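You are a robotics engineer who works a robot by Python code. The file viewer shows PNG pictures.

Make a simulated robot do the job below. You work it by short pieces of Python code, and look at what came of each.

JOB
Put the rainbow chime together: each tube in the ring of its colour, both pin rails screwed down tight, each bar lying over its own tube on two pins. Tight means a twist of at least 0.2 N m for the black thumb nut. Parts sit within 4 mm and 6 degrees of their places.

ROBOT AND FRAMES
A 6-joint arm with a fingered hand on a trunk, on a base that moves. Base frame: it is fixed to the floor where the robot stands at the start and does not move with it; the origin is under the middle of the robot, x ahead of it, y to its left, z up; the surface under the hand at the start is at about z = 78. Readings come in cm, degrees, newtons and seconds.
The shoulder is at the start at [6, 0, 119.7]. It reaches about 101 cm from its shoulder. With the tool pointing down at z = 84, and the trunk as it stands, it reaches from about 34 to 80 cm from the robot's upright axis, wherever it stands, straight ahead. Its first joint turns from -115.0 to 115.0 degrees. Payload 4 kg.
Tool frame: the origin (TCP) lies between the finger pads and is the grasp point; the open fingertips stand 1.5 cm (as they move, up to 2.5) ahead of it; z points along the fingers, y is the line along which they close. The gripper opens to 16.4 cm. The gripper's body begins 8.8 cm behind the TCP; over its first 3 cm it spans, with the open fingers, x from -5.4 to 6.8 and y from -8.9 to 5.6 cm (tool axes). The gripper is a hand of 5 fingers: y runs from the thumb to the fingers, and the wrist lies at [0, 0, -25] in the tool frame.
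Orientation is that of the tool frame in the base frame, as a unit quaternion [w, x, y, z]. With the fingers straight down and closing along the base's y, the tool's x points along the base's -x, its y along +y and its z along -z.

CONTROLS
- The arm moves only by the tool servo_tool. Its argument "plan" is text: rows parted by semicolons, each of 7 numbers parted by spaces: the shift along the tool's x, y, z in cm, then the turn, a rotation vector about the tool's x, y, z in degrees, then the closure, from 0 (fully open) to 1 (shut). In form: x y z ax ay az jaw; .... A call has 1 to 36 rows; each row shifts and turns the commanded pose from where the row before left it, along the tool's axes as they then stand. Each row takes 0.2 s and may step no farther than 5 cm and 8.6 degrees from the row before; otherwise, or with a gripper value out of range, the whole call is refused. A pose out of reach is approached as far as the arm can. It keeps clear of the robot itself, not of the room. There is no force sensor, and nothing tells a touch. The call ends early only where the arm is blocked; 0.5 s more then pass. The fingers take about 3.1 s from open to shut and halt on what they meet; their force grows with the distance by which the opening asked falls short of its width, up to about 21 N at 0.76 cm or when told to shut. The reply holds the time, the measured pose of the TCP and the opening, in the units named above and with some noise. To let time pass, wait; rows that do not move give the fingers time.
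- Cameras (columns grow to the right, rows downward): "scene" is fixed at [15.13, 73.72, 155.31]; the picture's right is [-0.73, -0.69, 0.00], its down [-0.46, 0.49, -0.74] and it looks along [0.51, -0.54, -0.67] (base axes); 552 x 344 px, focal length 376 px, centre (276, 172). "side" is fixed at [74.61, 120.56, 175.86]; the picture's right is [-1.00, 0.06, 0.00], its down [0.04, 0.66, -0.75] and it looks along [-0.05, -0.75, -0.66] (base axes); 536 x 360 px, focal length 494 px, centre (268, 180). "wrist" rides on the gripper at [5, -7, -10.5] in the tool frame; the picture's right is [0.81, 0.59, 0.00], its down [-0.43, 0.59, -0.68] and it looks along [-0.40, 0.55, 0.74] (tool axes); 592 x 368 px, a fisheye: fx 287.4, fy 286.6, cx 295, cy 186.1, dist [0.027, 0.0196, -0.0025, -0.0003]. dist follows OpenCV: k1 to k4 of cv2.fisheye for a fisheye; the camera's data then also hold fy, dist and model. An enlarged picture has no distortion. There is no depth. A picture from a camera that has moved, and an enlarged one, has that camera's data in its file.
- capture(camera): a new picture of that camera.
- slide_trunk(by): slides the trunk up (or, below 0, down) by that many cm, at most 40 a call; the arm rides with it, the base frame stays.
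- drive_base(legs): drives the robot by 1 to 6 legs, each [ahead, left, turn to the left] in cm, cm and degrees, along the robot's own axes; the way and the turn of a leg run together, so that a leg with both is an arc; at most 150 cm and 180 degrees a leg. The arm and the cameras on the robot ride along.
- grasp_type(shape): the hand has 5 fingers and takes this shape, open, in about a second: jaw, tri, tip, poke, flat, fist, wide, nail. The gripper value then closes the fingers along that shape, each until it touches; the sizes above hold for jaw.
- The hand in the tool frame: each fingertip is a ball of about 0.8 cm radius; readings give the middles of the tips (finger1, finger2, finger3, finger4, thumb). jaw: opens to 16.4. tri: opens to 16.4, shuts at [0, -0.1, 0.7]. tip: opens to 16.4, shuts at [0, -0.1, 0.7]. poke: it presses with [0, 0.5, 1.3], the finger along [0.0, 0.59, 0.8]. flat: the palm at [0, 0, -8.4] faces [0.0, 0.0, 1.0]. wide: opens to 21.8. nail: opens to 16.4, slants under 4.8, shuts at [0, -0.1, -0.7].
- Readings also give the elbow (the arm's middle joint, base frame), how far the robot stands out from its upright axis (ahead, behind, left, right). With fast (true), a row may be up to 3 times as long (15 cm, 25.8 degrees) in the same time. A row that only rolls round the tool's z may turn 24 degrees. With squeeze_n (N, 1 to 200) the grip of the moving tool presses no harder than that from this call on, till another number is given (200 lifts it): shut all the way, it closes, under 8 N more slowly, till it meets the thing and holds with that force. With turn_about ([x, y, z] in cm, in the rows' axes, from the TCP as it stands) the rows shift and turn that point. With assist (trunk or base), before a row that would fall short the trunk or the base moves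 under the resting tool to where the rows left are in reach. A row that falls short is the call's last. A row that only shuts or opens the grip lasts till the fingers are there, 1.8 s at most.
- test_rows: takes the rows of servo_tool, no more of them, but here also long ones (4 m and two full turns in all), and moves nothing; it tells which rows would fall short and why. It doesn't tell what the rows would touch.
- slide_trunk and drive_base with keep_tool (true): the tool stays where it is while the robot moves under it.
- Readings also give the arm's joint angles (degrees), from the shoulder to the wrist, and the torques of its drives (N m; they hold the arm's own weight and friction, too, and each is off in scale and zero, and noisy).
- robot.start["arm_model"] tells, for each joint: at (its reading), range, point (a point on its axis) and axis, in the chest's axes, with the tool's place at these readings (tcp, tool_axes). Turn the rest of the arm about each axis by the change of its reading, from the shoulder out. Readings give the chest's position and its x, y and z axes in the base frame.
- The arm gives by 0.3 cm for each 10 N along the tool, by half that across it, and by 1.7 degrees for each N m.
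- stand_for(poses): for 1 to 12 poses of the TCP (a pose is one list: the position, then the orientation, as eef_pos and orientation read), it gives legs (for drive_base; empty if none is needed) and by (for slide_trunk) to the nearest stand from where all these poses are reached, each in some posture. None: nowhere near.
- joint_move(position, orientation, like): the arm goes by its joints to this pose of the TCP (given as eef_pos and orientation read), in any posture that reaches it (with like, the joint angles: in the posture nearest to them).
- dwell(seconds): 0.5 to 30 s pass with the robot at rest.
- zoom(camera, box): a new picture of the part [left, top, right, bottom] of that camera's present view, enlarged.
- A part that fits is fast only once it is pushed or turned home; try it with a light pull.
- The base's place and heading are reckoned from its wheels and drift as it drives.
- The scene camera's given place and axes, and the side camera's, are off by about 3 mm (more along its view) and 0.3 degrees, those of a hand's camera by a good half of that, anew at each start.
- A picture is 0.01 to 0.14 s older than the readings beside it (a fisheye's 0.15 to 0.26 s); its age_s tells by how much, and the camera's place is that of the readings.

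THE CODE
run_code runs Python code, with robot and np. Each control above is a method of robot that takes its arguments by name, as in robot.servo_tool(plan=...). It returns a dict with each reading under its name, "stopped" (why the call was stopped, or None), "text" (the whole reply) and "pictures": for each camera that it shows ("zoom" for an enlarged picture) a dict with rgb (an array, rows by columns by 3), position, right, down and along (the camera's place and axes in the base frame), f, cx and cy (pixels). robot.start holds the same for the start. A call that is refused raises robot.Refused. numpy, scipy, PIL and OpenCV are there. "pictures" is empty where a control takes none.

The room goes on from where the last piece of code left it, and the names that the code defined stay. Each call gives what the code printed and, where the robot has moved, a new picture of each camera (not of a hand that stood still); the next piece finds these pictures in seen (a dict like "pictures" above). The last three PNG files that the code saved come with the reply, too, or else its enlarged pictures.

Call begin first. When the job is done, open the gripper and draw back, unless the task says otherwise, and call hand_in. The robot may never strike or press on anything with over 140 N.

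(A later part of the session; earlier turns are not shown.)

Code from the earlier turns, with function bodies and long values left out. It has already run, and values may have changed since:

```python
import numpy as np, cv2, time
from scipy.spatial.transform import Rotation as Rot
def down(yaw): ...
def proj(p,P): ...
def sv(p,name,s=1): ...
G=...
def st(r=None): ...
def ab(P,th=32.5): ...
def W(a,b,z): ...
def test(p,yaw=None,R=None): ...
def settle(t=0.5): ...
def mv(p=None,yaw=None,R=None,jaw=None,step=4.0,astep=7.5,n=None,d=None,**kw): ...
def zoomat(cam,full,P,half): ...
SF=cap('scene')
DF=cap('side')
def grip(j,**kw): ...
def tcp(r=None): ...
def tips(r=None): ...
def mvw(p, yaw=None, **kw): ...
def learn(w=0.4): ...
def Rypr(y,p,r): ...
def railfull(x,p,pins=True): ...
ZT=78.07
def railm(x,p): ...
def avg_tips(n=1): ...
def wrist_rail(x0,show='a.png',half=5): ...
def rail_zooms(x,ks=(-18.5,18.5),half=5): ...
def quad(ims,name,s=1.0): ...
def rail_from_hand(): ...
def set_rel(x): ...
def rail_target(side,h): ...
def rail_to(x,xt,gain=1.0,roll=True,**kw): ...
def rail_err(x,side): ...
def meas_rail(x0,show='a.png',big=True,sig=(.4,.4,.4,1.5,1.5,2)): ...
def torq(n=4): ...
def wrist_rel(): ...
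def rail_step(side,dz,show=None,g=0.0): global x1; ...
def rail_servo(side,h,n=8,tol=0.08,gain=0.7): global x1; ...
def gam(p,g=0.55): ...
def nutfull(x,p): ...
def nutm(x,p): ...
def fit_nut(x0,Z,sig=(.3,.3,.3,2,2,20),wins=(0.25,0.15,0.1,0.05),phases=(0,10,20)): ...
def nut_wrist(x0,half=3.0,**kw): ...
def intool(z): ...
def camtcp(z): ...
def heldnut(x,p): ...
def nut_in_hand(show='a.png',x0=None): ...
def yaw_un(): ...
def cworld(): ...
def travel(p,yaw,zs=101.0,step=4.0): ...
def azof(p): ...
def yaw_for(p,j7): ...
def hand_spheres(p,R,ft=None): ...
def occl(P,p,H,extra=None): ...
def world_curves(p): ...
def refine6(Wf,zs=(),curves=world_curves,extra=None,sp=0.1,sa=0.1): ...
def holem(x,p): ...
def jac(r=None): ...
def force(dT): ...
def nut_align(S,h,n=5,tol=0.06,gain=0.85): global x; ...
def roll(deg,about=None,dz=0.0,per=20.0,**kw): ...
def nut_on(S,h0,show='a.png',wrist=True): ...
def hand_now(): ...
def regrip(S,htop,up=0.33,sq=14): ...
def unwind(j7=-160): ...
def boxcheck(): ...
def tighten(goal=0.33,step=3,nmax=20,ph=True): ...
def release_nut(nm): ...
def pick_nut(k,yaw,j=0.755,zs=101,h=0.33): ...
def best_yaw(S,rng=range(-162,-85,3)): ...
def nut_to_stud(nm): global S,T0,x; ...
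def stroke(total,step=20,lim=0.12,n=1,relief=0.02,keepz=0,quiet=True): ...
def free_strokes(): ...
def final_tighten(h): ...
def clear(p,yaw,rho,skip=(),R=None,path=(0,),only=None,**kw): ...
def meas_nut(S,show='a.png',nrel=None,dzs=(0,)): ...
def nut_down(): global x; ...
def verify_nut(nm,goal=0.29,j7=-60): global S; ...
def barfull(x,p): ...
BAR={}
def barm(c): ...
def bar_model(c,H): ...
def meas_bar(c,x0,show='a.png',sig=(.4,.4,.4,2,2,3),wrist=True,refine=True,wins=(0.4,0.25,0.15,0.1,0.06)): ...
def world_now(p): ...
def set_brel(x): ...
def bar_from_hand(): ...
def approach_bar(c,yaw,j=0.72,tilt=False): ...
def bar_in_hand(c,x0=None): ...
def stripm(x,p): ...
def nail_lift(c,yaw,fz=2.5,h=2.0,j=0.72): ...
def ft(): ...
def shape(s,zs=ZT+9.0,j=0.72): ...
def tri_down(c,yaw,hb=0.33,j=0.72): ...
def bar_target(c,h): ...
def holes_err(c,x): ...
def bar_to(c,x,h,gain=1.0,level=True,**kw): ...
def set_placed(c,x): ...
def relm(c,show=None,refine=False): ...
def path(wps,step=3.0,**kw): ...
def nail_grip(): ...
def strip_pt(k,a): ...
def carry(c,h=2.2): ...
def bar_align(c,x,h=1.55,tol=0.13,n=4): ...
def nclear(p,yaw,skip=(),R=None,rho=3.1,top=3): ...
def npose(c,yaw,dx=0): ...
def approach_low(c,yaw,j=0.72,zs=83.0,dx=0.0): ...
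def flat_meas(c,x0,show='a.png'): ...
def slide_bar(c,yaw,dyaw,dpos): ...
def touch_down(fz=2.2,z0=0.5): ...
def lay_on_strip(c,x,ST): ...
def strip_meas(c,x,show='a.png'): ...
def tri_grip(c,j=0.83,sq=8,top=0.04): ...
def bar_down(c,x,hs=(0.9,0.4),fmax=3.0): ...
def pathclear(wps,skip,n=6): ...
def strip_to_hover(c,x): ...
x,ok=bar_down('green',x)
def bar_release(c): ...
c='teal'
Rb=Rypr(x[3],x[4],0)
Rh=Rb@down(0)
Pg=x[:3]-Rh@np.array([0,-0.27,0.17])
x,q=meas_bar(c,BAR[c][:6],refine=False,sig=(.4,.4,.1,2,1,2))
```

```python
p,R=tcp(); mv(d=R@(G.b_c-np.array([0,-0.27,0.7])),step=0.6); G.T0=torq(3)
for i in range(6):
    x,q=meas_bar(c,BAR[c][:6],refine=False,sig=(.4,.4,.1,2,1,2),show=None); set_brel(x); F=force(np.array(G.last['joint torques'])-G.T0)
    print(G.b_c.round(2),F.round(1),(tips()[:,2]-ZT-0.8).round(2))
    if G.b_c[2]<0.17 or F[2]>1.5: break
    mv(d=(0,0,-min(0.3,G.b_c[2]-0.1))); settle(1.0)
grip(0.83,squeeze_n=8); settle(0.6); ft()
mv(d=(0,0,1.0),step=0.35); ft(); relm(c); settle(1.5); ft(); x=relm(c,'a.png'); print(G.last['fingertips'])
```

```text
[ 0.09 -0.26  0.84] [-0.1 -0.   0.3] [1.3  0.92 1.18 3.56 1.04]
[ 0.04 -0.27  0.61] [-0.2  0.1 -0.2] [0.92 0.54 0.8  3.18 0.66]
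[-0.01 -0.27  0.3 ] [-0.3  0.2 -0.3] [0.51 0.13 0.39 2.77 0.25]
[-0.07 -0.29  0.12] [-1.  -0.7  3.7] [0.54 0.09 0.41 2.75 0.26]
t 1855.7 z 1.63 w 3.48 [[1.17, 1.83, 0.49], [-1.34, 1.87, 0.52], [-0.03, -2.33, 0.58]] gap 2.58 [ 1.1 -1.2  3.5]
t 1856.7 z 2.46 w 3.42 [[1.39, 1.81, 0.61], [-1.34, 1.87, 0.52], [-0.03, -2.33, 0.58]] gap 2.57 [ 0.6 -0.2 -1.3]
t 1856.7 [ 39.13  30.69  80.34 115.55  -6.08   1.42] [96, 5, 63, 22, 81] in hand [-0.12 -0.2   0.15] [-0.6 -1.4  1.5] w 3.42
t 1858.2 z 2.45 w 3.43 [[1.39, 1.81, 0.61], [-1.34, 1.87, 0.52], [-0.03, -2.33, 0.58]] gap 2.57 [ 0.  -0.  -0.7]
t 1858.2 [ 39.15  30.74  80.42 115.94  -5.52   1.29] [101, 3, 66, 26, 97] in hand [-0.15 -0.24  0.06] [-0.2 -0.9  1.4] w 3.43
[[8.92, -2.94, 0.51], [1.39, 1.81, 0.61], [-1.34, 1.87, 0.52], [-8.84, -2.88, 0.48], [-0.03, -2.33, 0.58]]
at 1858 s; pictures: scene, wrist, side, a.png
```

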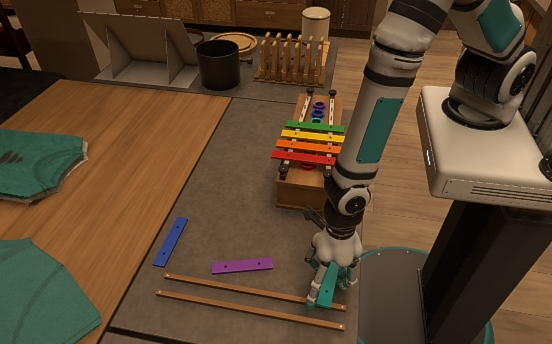

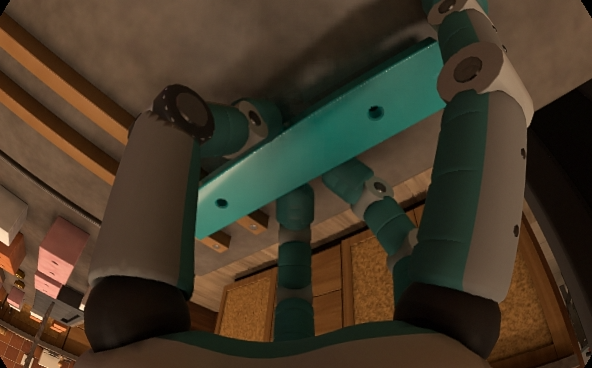

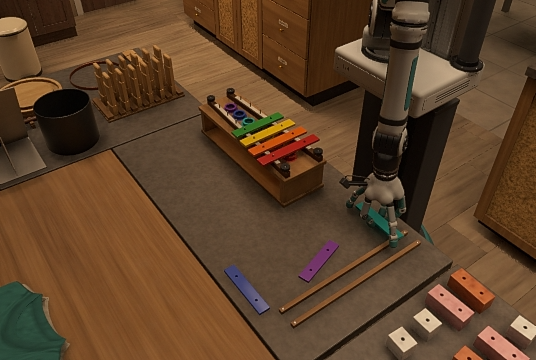

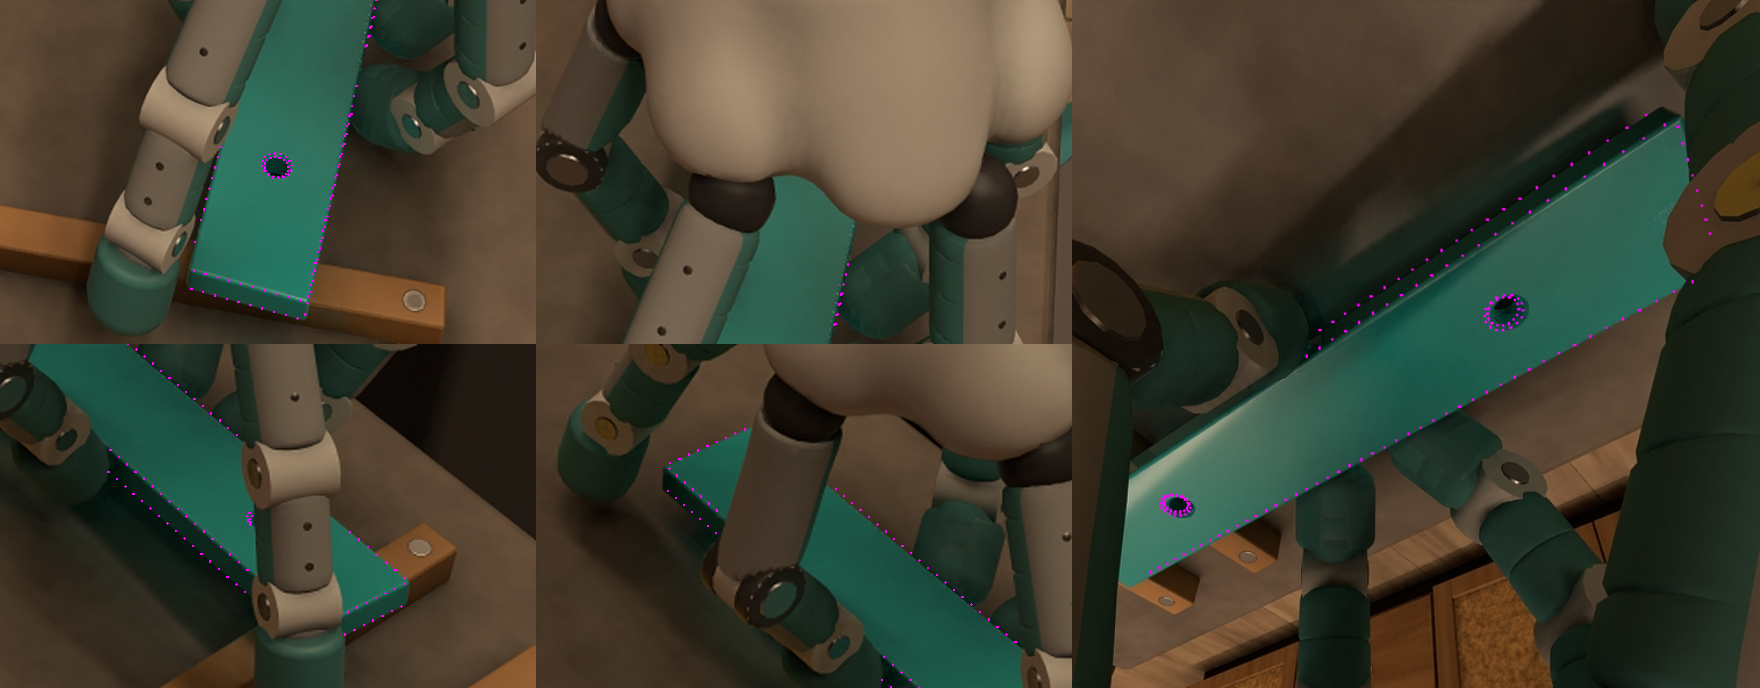

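```python
mv(d=(1.0,0.6,97-cworld()[2]),step=2.5); mvw(W(60,-8,97),yaw=70,step=2.8); print(G.last['gripper_width'])
carry(c)
x=relm(c,None,refine=True); print(holes_err(c,x).tolist())
x=bar_align(c,x)
```

```text
3.4
w 3.45
t 1868.2 [72.93 -4.25 93.52 33.93  0.76  0.25] [90, 89, 110, 47, 141] in hand [-0.08 -0.18  0.06] [1.1 0.9 0.3] w 3.44
[[0.16, 0.03, 2.17], [0.08, -0.18, 2.29]]
t 1869.5 [72.81 -4.19 92.87 32.54  0.85  0.13] [89, 86, 113, 43, 146] in hand [-0.09 -0.19  0.06] [1.  0.8 0.3] w 3.44
[[0.08, 0.03, 1.51], [0.01, 0.05, 1.65]]
at 1869 s; pictures: scene, wrist, side, a.png
```

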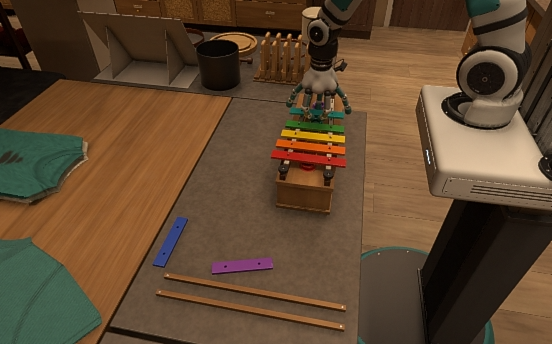

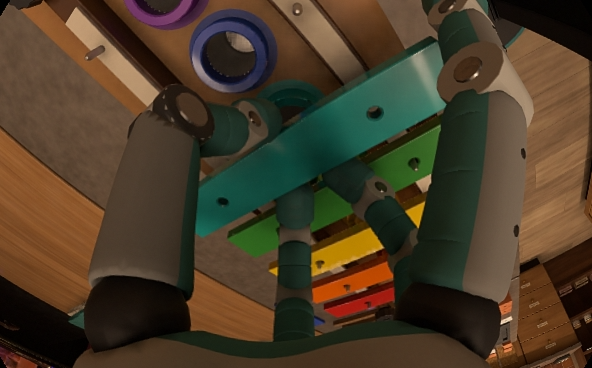

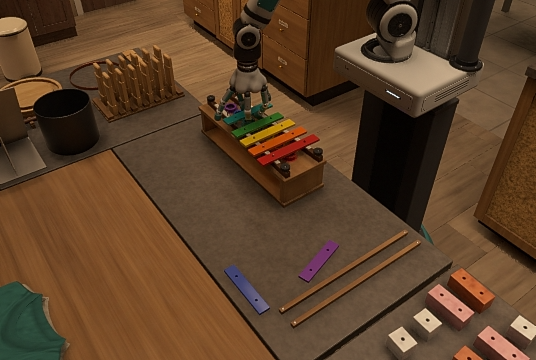

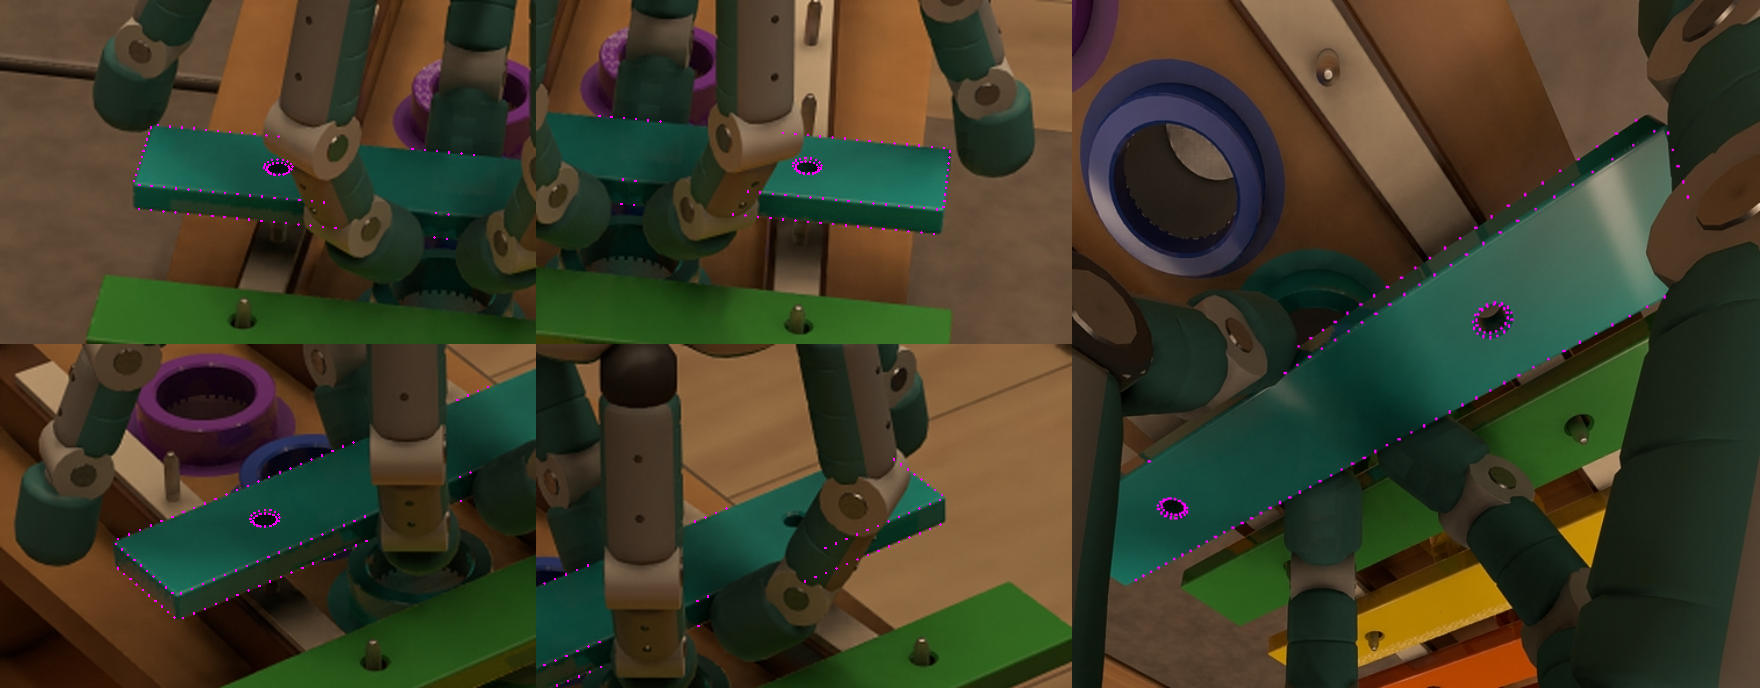

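```python
x,ok=bar_down(c,x); print(ok)
if ok: bar_release(c)
# height of the wooden table's edge beside the blue bar
def edgem(x,p):
    b=np.linspace(-8,12,40); P=np.array([W(x[0]+x[2]*(bb-2),bb,x[1]) for bb in b]); T=np.tile(W(0,1,0),(40,1)); return P,T,np.ones(40,bool)
Z=[zoomat('scene',SF,W(95,2,78),9),zoomat('side',DF,W(95,2,78),9)]
ims=[]
for z in Z:
    im=z['rgb'].copy()
    for a,col in ((94,(255,0,255)),(95,(0,255,255)),(96,(255,255,255))):
        for bb in np.arange(-8,12,1.0):
            u=proj(z,W(a,bb,ZT)); cv2.circle(im,(int(round(u[0])),int(round(u[1]))),1,col,-1)
    ims.append(im[:344,:536])
sv(np.hstack(ims),'a.png',1.5)
```

```text
t 1870.6 [72.78 -4.3  92.11 32.3  -0.   -0.38] [87, 88, 113, 49, 139] in hand [-0.09 -0.13  0.14] [ 0.7  0.  -0.3] w 3.42
   F [ 0.2  0.1 -0.9] dT [ 0.   -0.03  0.03  0.04] [[0.01, -0.07, 0.81], [-0.06, -0.02, 0.81]]
t 1872.0 [72.79 -4.25 91.7  32.33 -0.49  0.77] [83, 86, 113, 47, 143] in hand [-0.08 -0.2   0.14] [ 0.8 -0.5  0.9] w 3.41
   F [ 0.2 -0.1 -0.7] dT [ 0.16  0.01  0.02 -0.01] [[0.06, -0.01, 0.45], [-0.02, 0.04, 0.37]]
True
t 1873.6 z 13.87 w 3.81 [[1.57, 2.15, 0.7], [-1.56, 2.23, 0.73], [-0.02, -2.78, 0.71]] gap 3.37 [ 0.5 -0.3  1.2]
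teal [72.802 -4.279 91.344 32.175 -0.071 -0.146] [125, 123, 139, 93, 138] [[0.05, -0.07, 0.05], [-0.03, 0.0, 0.04]]
at 1875 s; pictures: scene, wrist, side, b.png, c.png, a.png
```

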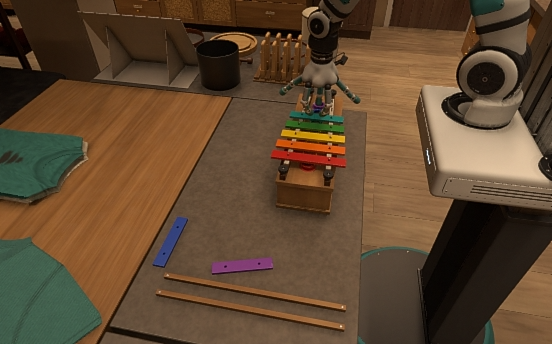

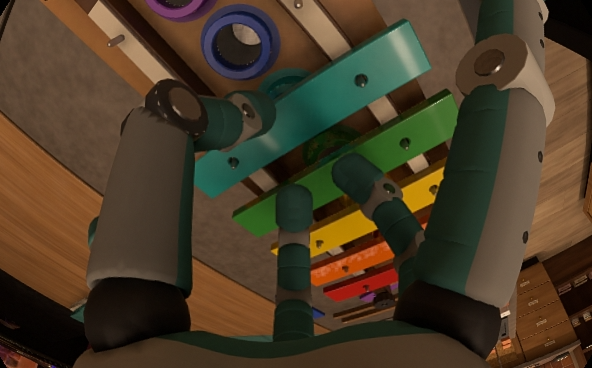

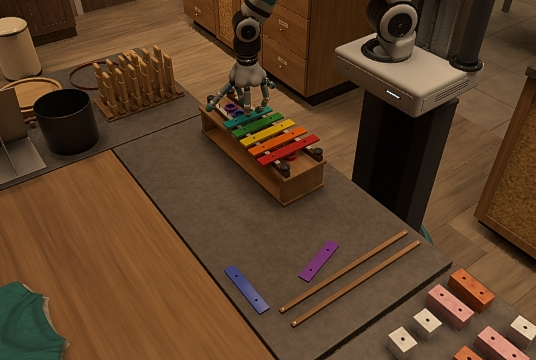

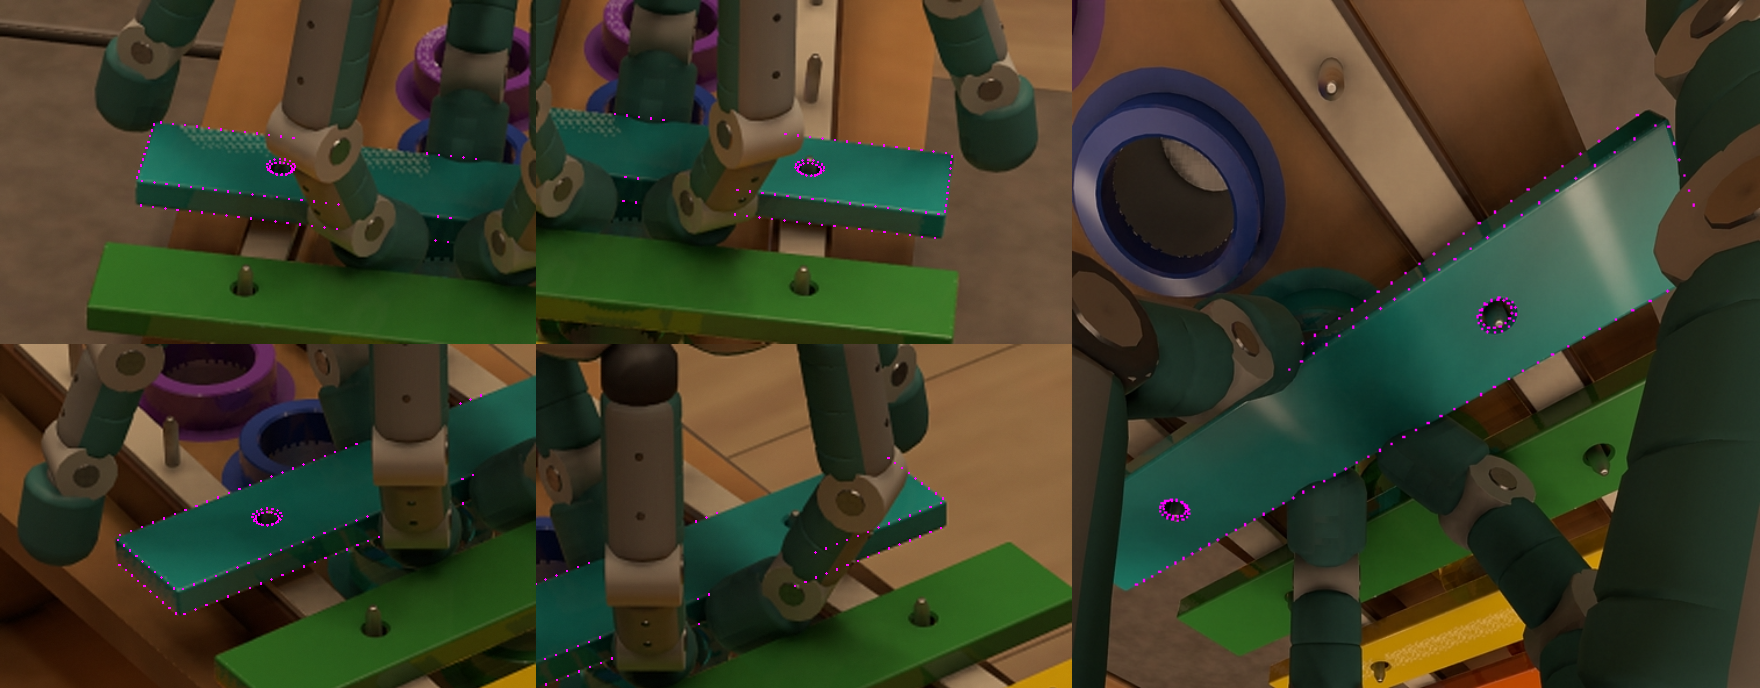

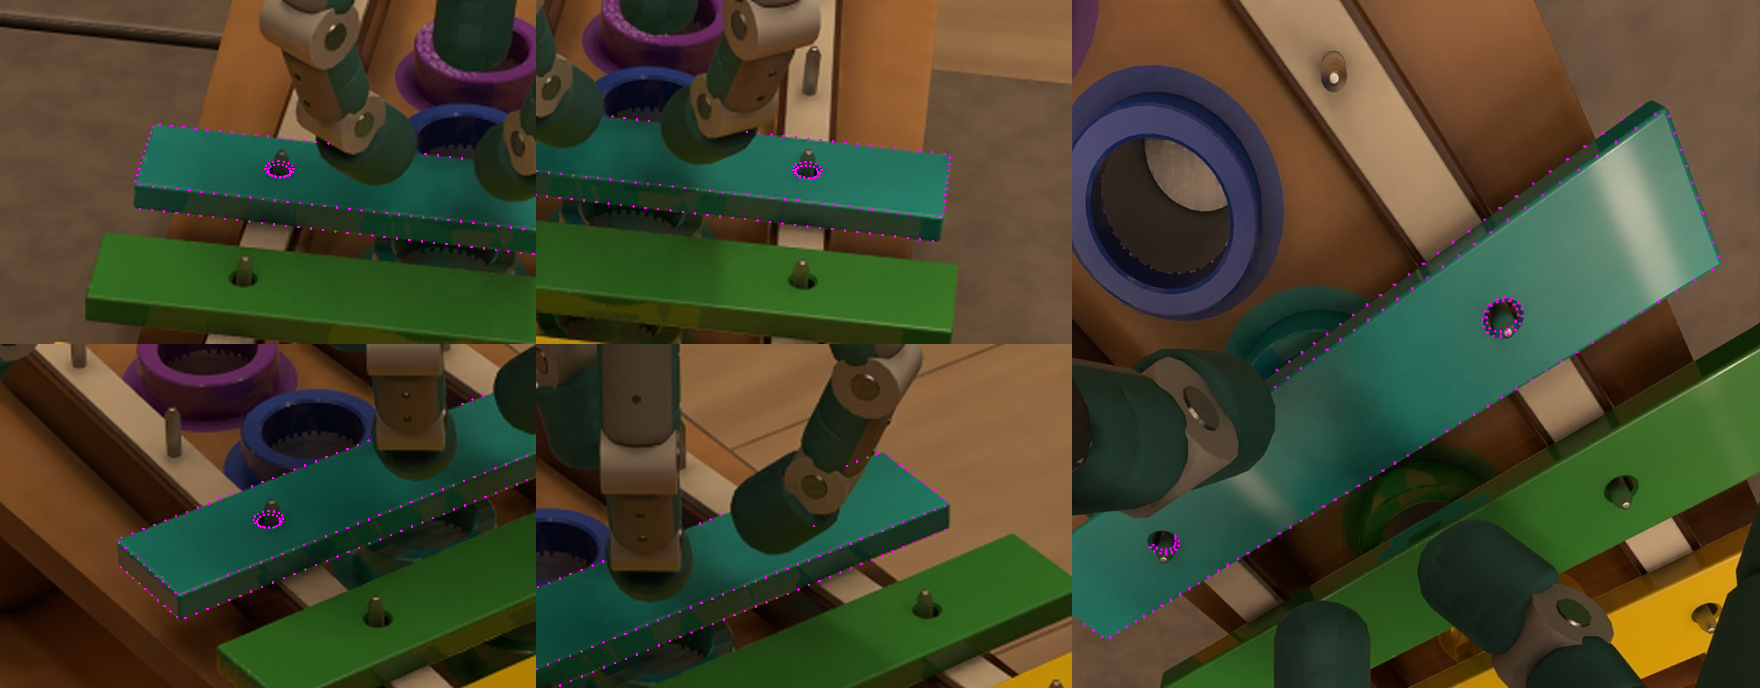

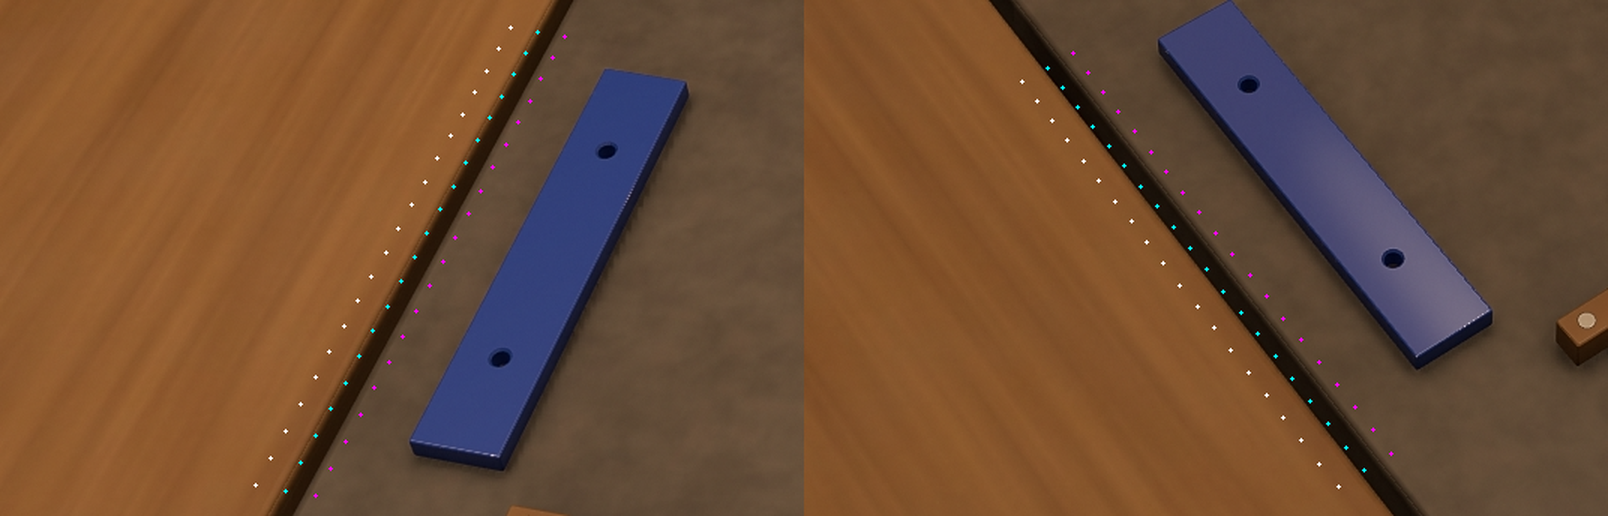

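```python
c='blue'; yw=BAR[c][3]; P=npose(c,yw); ST=strip_pt(1,72); E=ST+0.3*down(32.42)[:,1]
mid=[(W(82,5,ZT+2.7),80),([*E[:2],ZT+2.7],32.42,2.5)]
r1=pathclear([(P+[0,0,23],yw),(P,yw)],('bar_'+c,),n=20); r2=pathclear([(P+[0,0,2.7],yw)]+mid,('bar_'+c,)); print(r1,r2)
assert r1[0][0]>1.0 and r2[0][0]>1.0
travel(W(74,-6,97),70,zs=98); mvw(W(82,-1,90),yaw=110); settle(); learn(0.5)
shape('nail')
print(test(P,yw))
approach_low(c,yw,zs=88); st()
touch_down(); nail_grip()
c0=cworld()
path([([*c0[:2],ZT+2.7],yw,0.8)]+mid); ft()
assert G.last['gripper_width']>2.8
G.b_c=np.array([0,-0.3,-0.72]); G.b_R=down(0).T
mvw([*E[:2],79.19+0.7],step=0.5); ft()
x=relm(c,'a.png'); print(ab(x[:3]),ab(ST)); st()
```

```text
[(4.86, 'f3', 'strip1'), (5.36, 'f3', 'strip1'), (5.77, 'f4', 'strip1')] [(1.43, 'f2', 'strip1'), (1.43, 'f3', 'strip1'), (1.49, 'f2', 'strip1')]
nail 4.71 [[11.29, -3.66, -1.09], [1.75, 2.5, -0.83], [-1.77, 2.33, -0.75], [-11.31, -3.65, -1.12], [0.04, -3.09, -0.71]]
every row is in reach
fingertips at the last pose, as now bent (base frame): [[84.4, 42.1, 79.2], [74.0, 46.8, 78.9], [72.2, 49.9, 78.8], [72.3, 61.2, 79.2], [77.8, 51.3, 78.8]]
seen-expected [-0.194 -0.125 -0.019 -0.296 -0.003 -0.004] [(138, 304)]
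t 1891.2 pos [75.2  49.39 82.24] yaw 122.20 tilt 0.16 w 4.71 J [-20.1, 75.9, 0.0, 44.5, 0.0, 59.3, -158.7] T [-0.3, -29.03, -0.12, -8.32, -0.09, 0.0, 0.07] 
  z 0.28 [-0.  -0.  -0.1]
  z 0.40 [ 0.   0.1 -0.2]
  z 0.11 [-0.   0.1  0. ]
  z 0.12 [-0.  -0.1  0.1]
  z 0.13 [ 0.3 -0.   0.9]
  z 0.12 [-0.8  0.1  2.9]
t 1905.2 z 0.15 w 3.14 [[1.4, 1.85, -0.74], [-1.37, 1.94, -0.89], [0.0, -2.38, -0.83]] gap 2.68 [0.6 0.2 4. ]
t 1909.0 z 2.62 w 3.12 [[1.4, 1.85, -0.74], [-1.26, 1.83, -0.74], [0.0, -2.38, -0.83]] gap 2.62 [-0.1  0.3  4.9]
t 1909.6 z 1.86 w 3.12 [[1.4, 1.85, -0.74], [-1.26, 1.83, -0.74], [0.0, -2.38, -0.83]] gap 2.62 [-0.3  0.1  5.1]
t 1909.6 [54.59 48.27 80.74 31.93  0.13 -0.97] [21, 93, 115, 23, 131] in hand [ 0.11 -0.32 -0.84] [-0.9  0.2 -0.8] w 3.12
[71.972 11.379] [72.    11.406]
t 1909.6 pos [54.57 48.33 79.89] yaw 32.63 tilt 0.23 w 3.12 J [-35.1, 60.1, 0.0, 80.7, -0.1, 39.0, -54.0] T [0.14, -25.33, -0.13, -7.16, -0.08, 0.07, 0.03]
at 1910 s; pictures: scene, wrist, side, a.png
```

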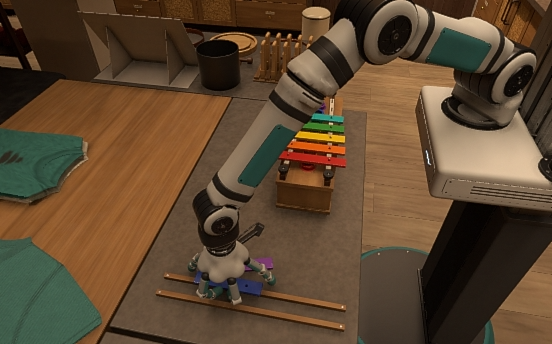

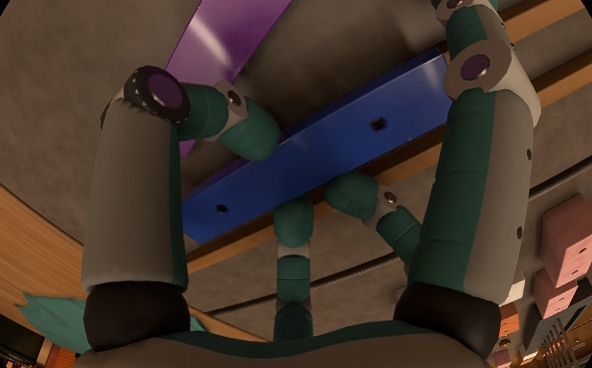

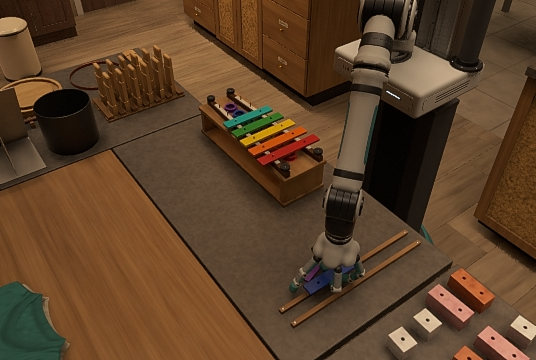

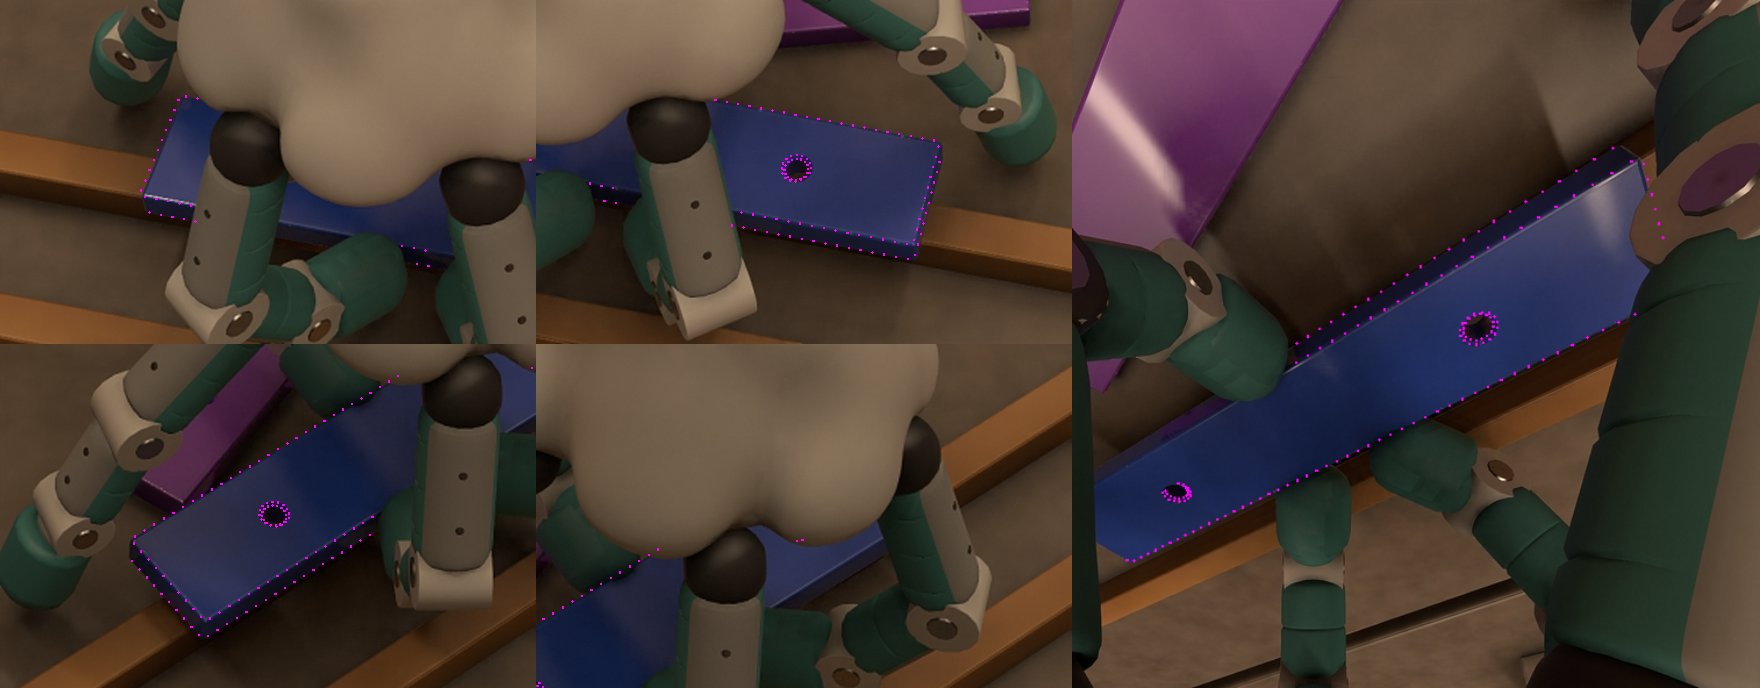

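```python
def strip_to_hover(c,x):
    x=lay_on_strip(c,x,ST)
    shape('tri')
    tri_down(c,x[3],hb=0.2)
    x,q=meas_bar(c,BAR[c][:6],refine=False,sig=(.4,.4,.2,2,1,4),show=None); print(x,q); set_brel(x); print(G.b_c)
    x=tri_grip(c,top=0.08)
    carry(c)
    x=relm(c,None,refine=True); print(holes_err(c,x).tolist())
    return bar_align(c,x)
x=strip_to_hover('blue',x)
```

```text
t 1910.4 z 1.03 w 3.13 [[1.33, 1.75, -0.79], [-1.26, 1.83, -0.74], [0.0, -2.38, -0.83]] gap 2.57 [-0.4  0.5  9.1]
t 1910.4 [54.67 48.13 79.95 32.06  0.08 -1.48] [23, 104, 83, 15, 141] in hand [ 0.09 -0.33 -0.89] [-0.9  0.1 -1.4] w 3.13
t 1911.9 z 0.92 w 4.75 [[1.8, 2.5, -0.77], [-1.78, 2.44, -0.76], [-0.03, -3.08, -0.68]] gap 3.95 [0.2 0.3 5.3]
[54.641 48.13  80.022 32.014 -0.041  0.589] [28, 115, 128, 40] [-0.056 -0.172]
tri 4.49 [[11.28, -3.61, -1.1], [1.83, 2.5, 0.7], [-1.77, 2.52, 0.73], [-11.22, -3.61, -1.04], [0.01, -3.16, 0.72]]
seen-expected [ 0.008 -0.002  0.01  -0.083 -0.007 -0.004] [(179, 304)]
t 1926.4 z 1.98 w 4.49 [[1.83, 2.5, 0.7], [-1.77, 2.52, 0.73], [0.01, -3.16, 0.72]] gap 4.07 [-0.  -0.  -0.3]
tips z over bar bottom [0.118 0.09  0.124] y [ 2.621  2.662 -3.028]
[54.638 48.141 80.043 31.972 -0.013  0.319] [44, 115, 135, 59, 181]
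[-0.014 -0.058  0.108]
pre [ 0.09 -0.29 -0.  ]
t 1930.2 z 2.04 w 3.25 [[1.3, 1.95, 0.61], [-1.23, 1.84, 0.62], [0.08, -2.29, 0.66]] gap 2.59 [ 0.  -0.  -0.9]
t 1931.2 z 2.58 w 3.23 [[1.31, 1.83, 0.49], [-1.31, 1.84, 0.59], [-0.05, -2.44, 0.52]] gap 2.68 [ 0.   0.2 -1.1]
t 1931.2 [54.64 48.19 80.74 31.54 -0.58  0.87] [31, 88, 127, 35, 135] in hand [ 0.14 -0.3  -0.13] [-0.8 -0.6  1.1] w 3.23
t 1932.2 z 2.57 w 3.23 [[1.31, 1.83, 0.49], [-1.31, 1.84, 0.59], [-0.05, -2.44, 0.52]] gap 2.68 [ 0.  0. -1.]
t 1932.2 [54.6  48.2  80.69 31.61 -0.63  0.52] [43, 107, 125, 34, 132] in hand [ 0.18 -0.28 -0.09] [-0.7 -0.7  0.7] w 3.23
w 3.13
t 1942.1 [75.75 -8.43 93.39 31.3  -0.61  0.58] [79, 96, 107, 44, 154] in hand [ 0.09 -0.26 -0.04] [-1.6 -0.6  0.5] w 3.22
[[0.26, -0.2, 2.13], [0.2, -0.0, 2.05]]
t 1943.3 [75.44 -8.44 92.81 33.25  0.45 -1.46] [72, 90, 114, 48, 145] in hand [ 0.09 -0.19 -0.06] [-1.   0.3 -1.6] w 3.28
[[-0.01, 0.09, 1.48], [-0.08, -0.01, 1.55]]
at 1943 s; pictures: scene, wrist, side, a.png
```

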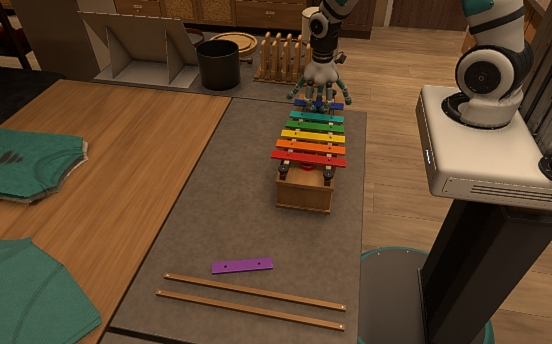

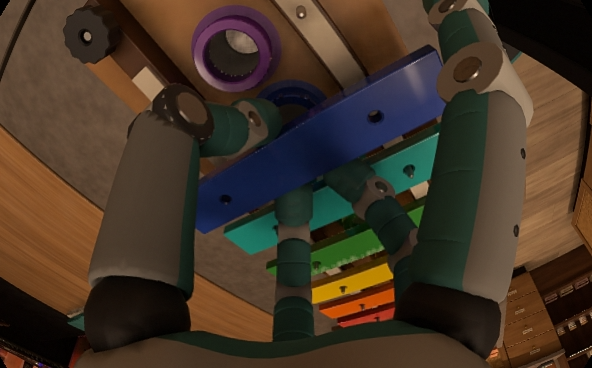

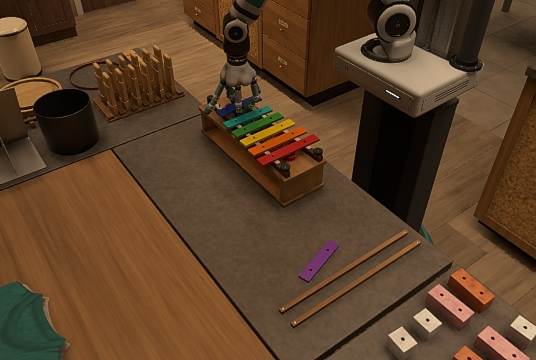

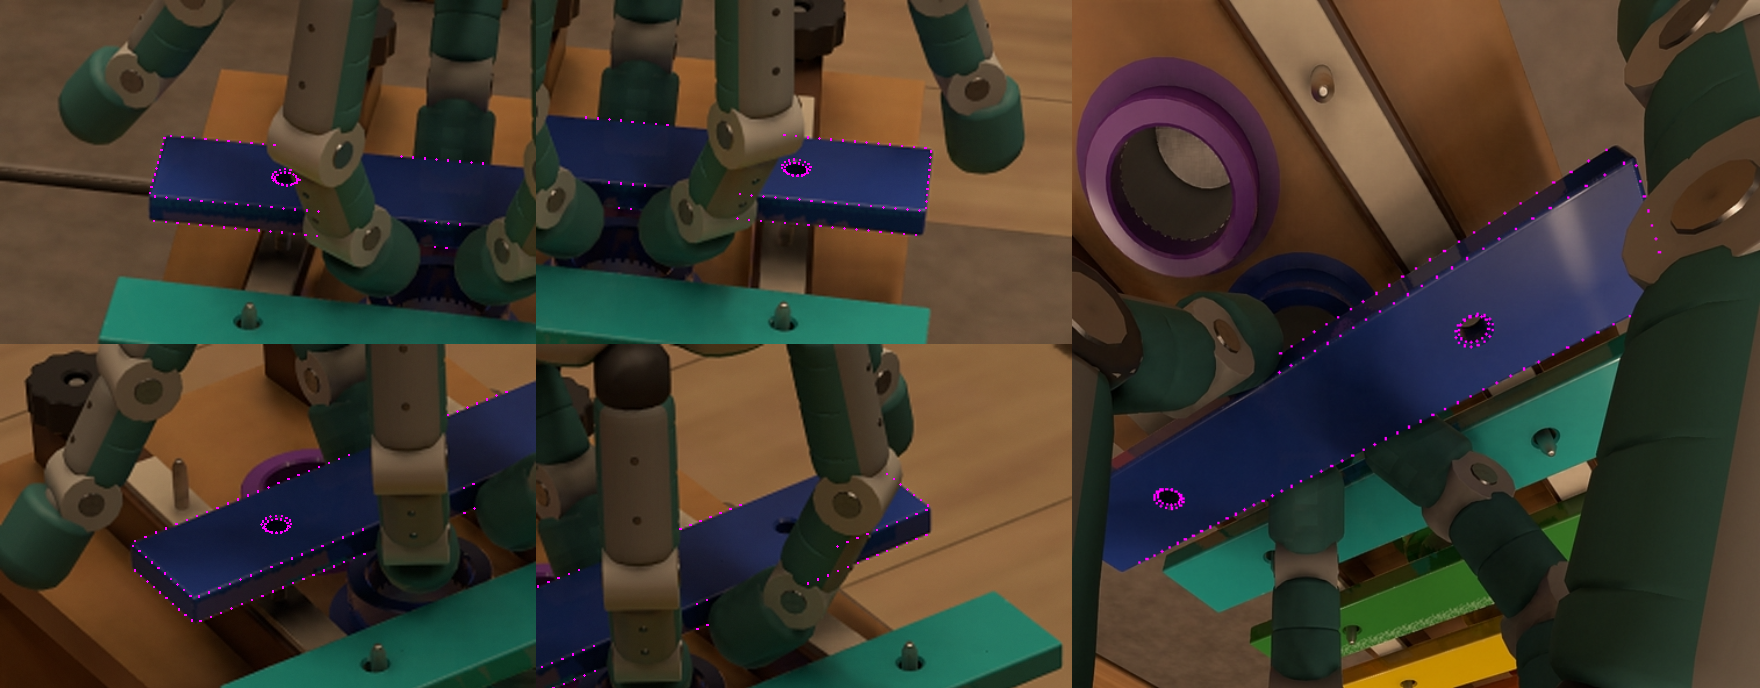

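```python
x,ok=bar_down(c,x); print(ok)
if ok: bar_release(c)
x=flat_meas('purple',BAR['purple'],show=None)
for dx in (0,0.5,1.0,1.5,2.0): print(dx,nclear(npose('purple',x[3],dx),x[3],skip=('bar_purple',)))
```

```text
t 1944.6 [75.48 -8.47 92.28 33.24  0.46 -1.35] [81, 91, 117, 43, 147] in hand [ 0.09 -0.19 -0.04] [-1.   0.3 -1.4] w 3.28
   F [ 0.  -0.1  0.5] dT [ 0.23 -0.01 -0.01  0.01] [[0.0, 0.04, 0.95], [-0.06, -0.06, 1.02]]
t 1946.0 [75.54 -8.47 91.34 33.02 -0.09 -0.06] [87, 91, 108, 47, 126] in hand [ 0.13 -0.16  0.32] [-1.2 -0.3 -0.1] w 3.02
   F [0.3 0.1 1.1] dT [ 0.57 -0.01  0.05  0.  ] [[0.06, 0.01, 0.05], [-0.0, -0.06, 0.04]]
True
t 1948.0 z 13.61 w 3.77 [[1.45, 2.11, 0.54], [-1.42, 2.15, 0.65], [0.06, -2.52, 0.61]] gap 3.05 [ 0.2 -1.2  1.8]
blue [75.548 -8.5   91.335 33.069 -0.063 -0.328] [123, 120, 136, 97, 134] [[0.05, -0.02, 0.04], [-0.02, -0.09, 0.03]]
purple [56.629 42.177 78.822 49.736  0.005  0.005] [142, 142, 160, 136, 32] [70.422  5.145]
0 [(-0.39, 'f3', 'strip1'), (1.26, 'f2', 'strip1'), (3.13, 'f3', 'strip2')]
0.5 [(-0.27, 'f3', 'strip1'), (1.39, 'f2', 'strip1'), (3.26, 'f3', 'strip2')]
1.0 [(-0.14, 'f3', 'strip1'), (1.53, 'f2', 'strip1'), (3.39, 'f3', 'strip2')]
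1.5 [(-0.03, 'f3', 'strip1'), (1.66, 'f2', 'strip1'), (3.52, 'f3', 'strip2')]
2.0 [(0.08, 'f3', 'strip1'), (1.8, 'f2', 'strip1'), (3.65, 'f3', 'strip2')]
at 1950 s; pictures: scene, wrist, side, b.png, c.png
```

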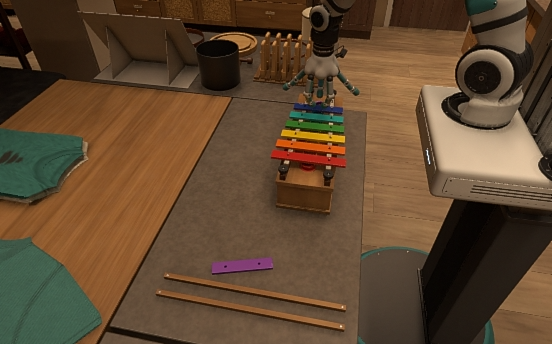

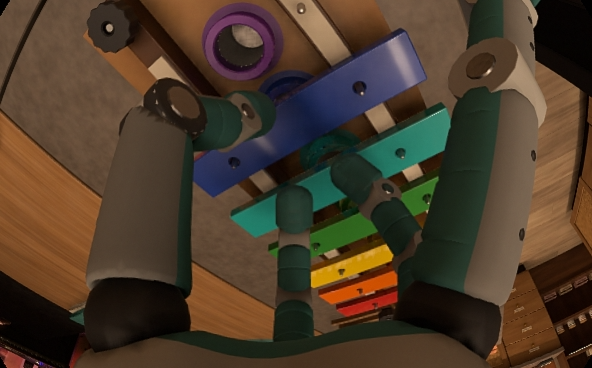

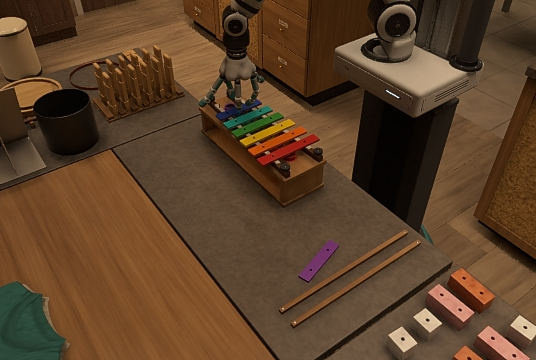

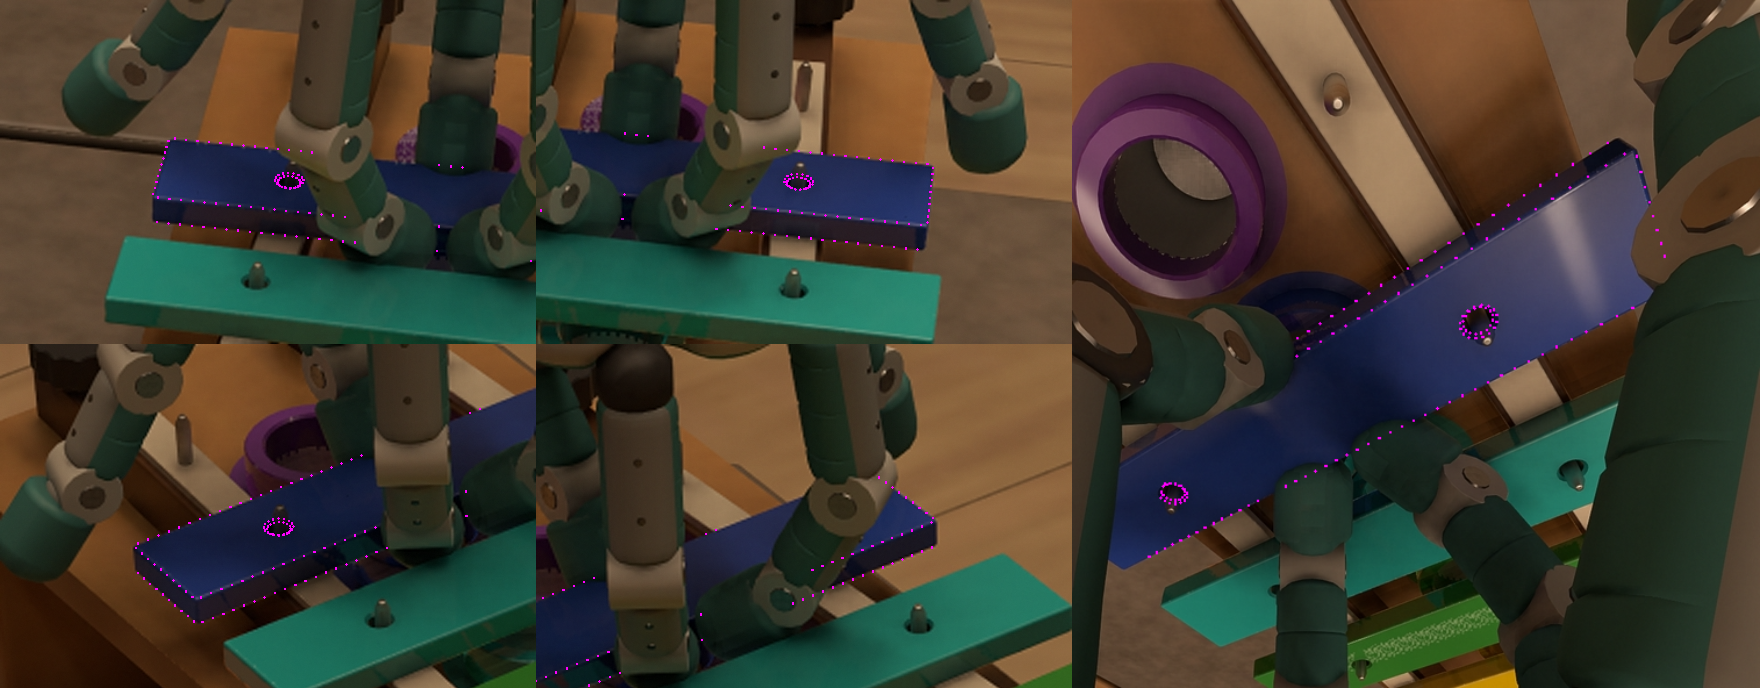

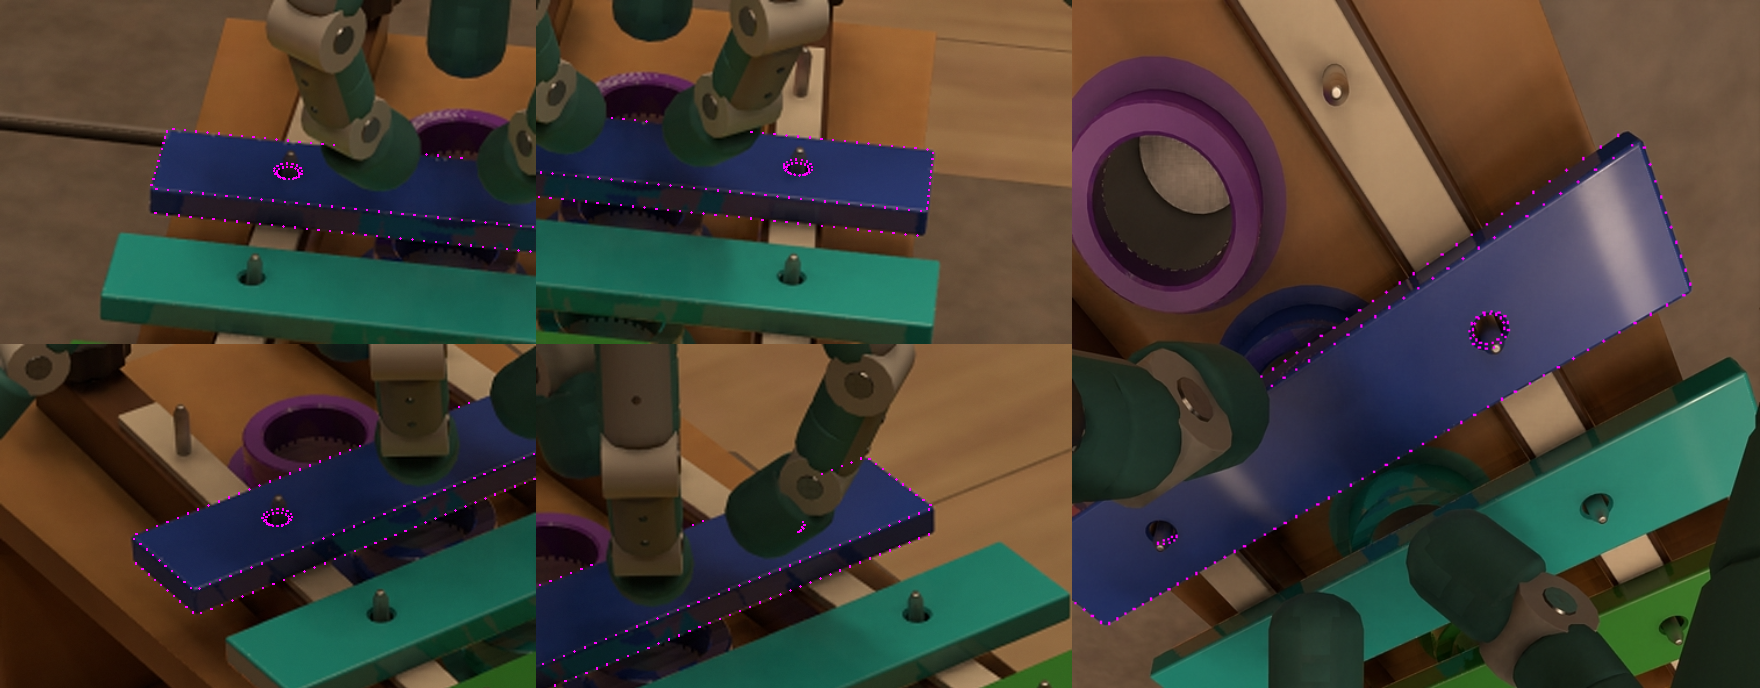

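```python
c='purple'; yw=BAR[c][3]; P=npose(c,yw)+[0,0,1.5]; print(clear(P,yw,[3.1]*5,skip=('bar_purple',),path=(0,2,5)))
approach_low(c,yw,zs=98)
mvw([*G.gp[:2],ZT+2.4],step=0.8); G.T0=torq(2); mvw([*G.gp[:2],ZT+1.85],step=0.4); settle()
for i in range(4):
    zb=(tips()[[1,2,4],2]-ZT-0.8).min(); F=force(np.array(G.last['joint torques'])-G.T0); print(round(zb,2),F.round(1))
    if zb<0.2 or F[2]>1.5: break
    mv(d=(0,0,-min(0.25,zb-0.12))); settle()
ey=down(yw)[:,1]; mv(d=-3.0*ey,step=0.4); ft(); mv(d=0.5*ey,step=0.3); mv(d=(0,0,3.0),step=1.0); settle()
x=flat_meas(c,[*(BAR[c][:3]-2.45*ey),yw]); x=flat_meas(c,x)
print(nclear(npose(c,x[3]),x[3],skip=('bar_purple',)))
```

```text
(1.12, 'f3', 'strip1')
seen-expected [-0.054  0.061  0.059  0.151 -0.011 -0.004] [(151, 304)]
0.14 [0.1 0.2 0.1]
t 1962.0 z 1.78 w 4.66 [[1.78, 2.56, 0.76], [-1.85, 2.5, 0.65], [-0.05, -2.98, 0.59]] gap 3.91 [-0.3  0.4  0.6]
purple [58.382 40.8   78.872 50.973  0.01   0.001] [82, 82, 119, 41, 126] [71.16   3.042]
purple [58.378 40.79  78.874 50.882  0.006  0.002] [93, 85, 121, 40, 133] [71.152  3.035]
[(1.25, 'f3', 'strip1'), (3.25, 'f2', 'strip1'), (5.0, 'f3', 'strip2')]
at 1964 s; pictures: scene, wrist, side, a.png
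```

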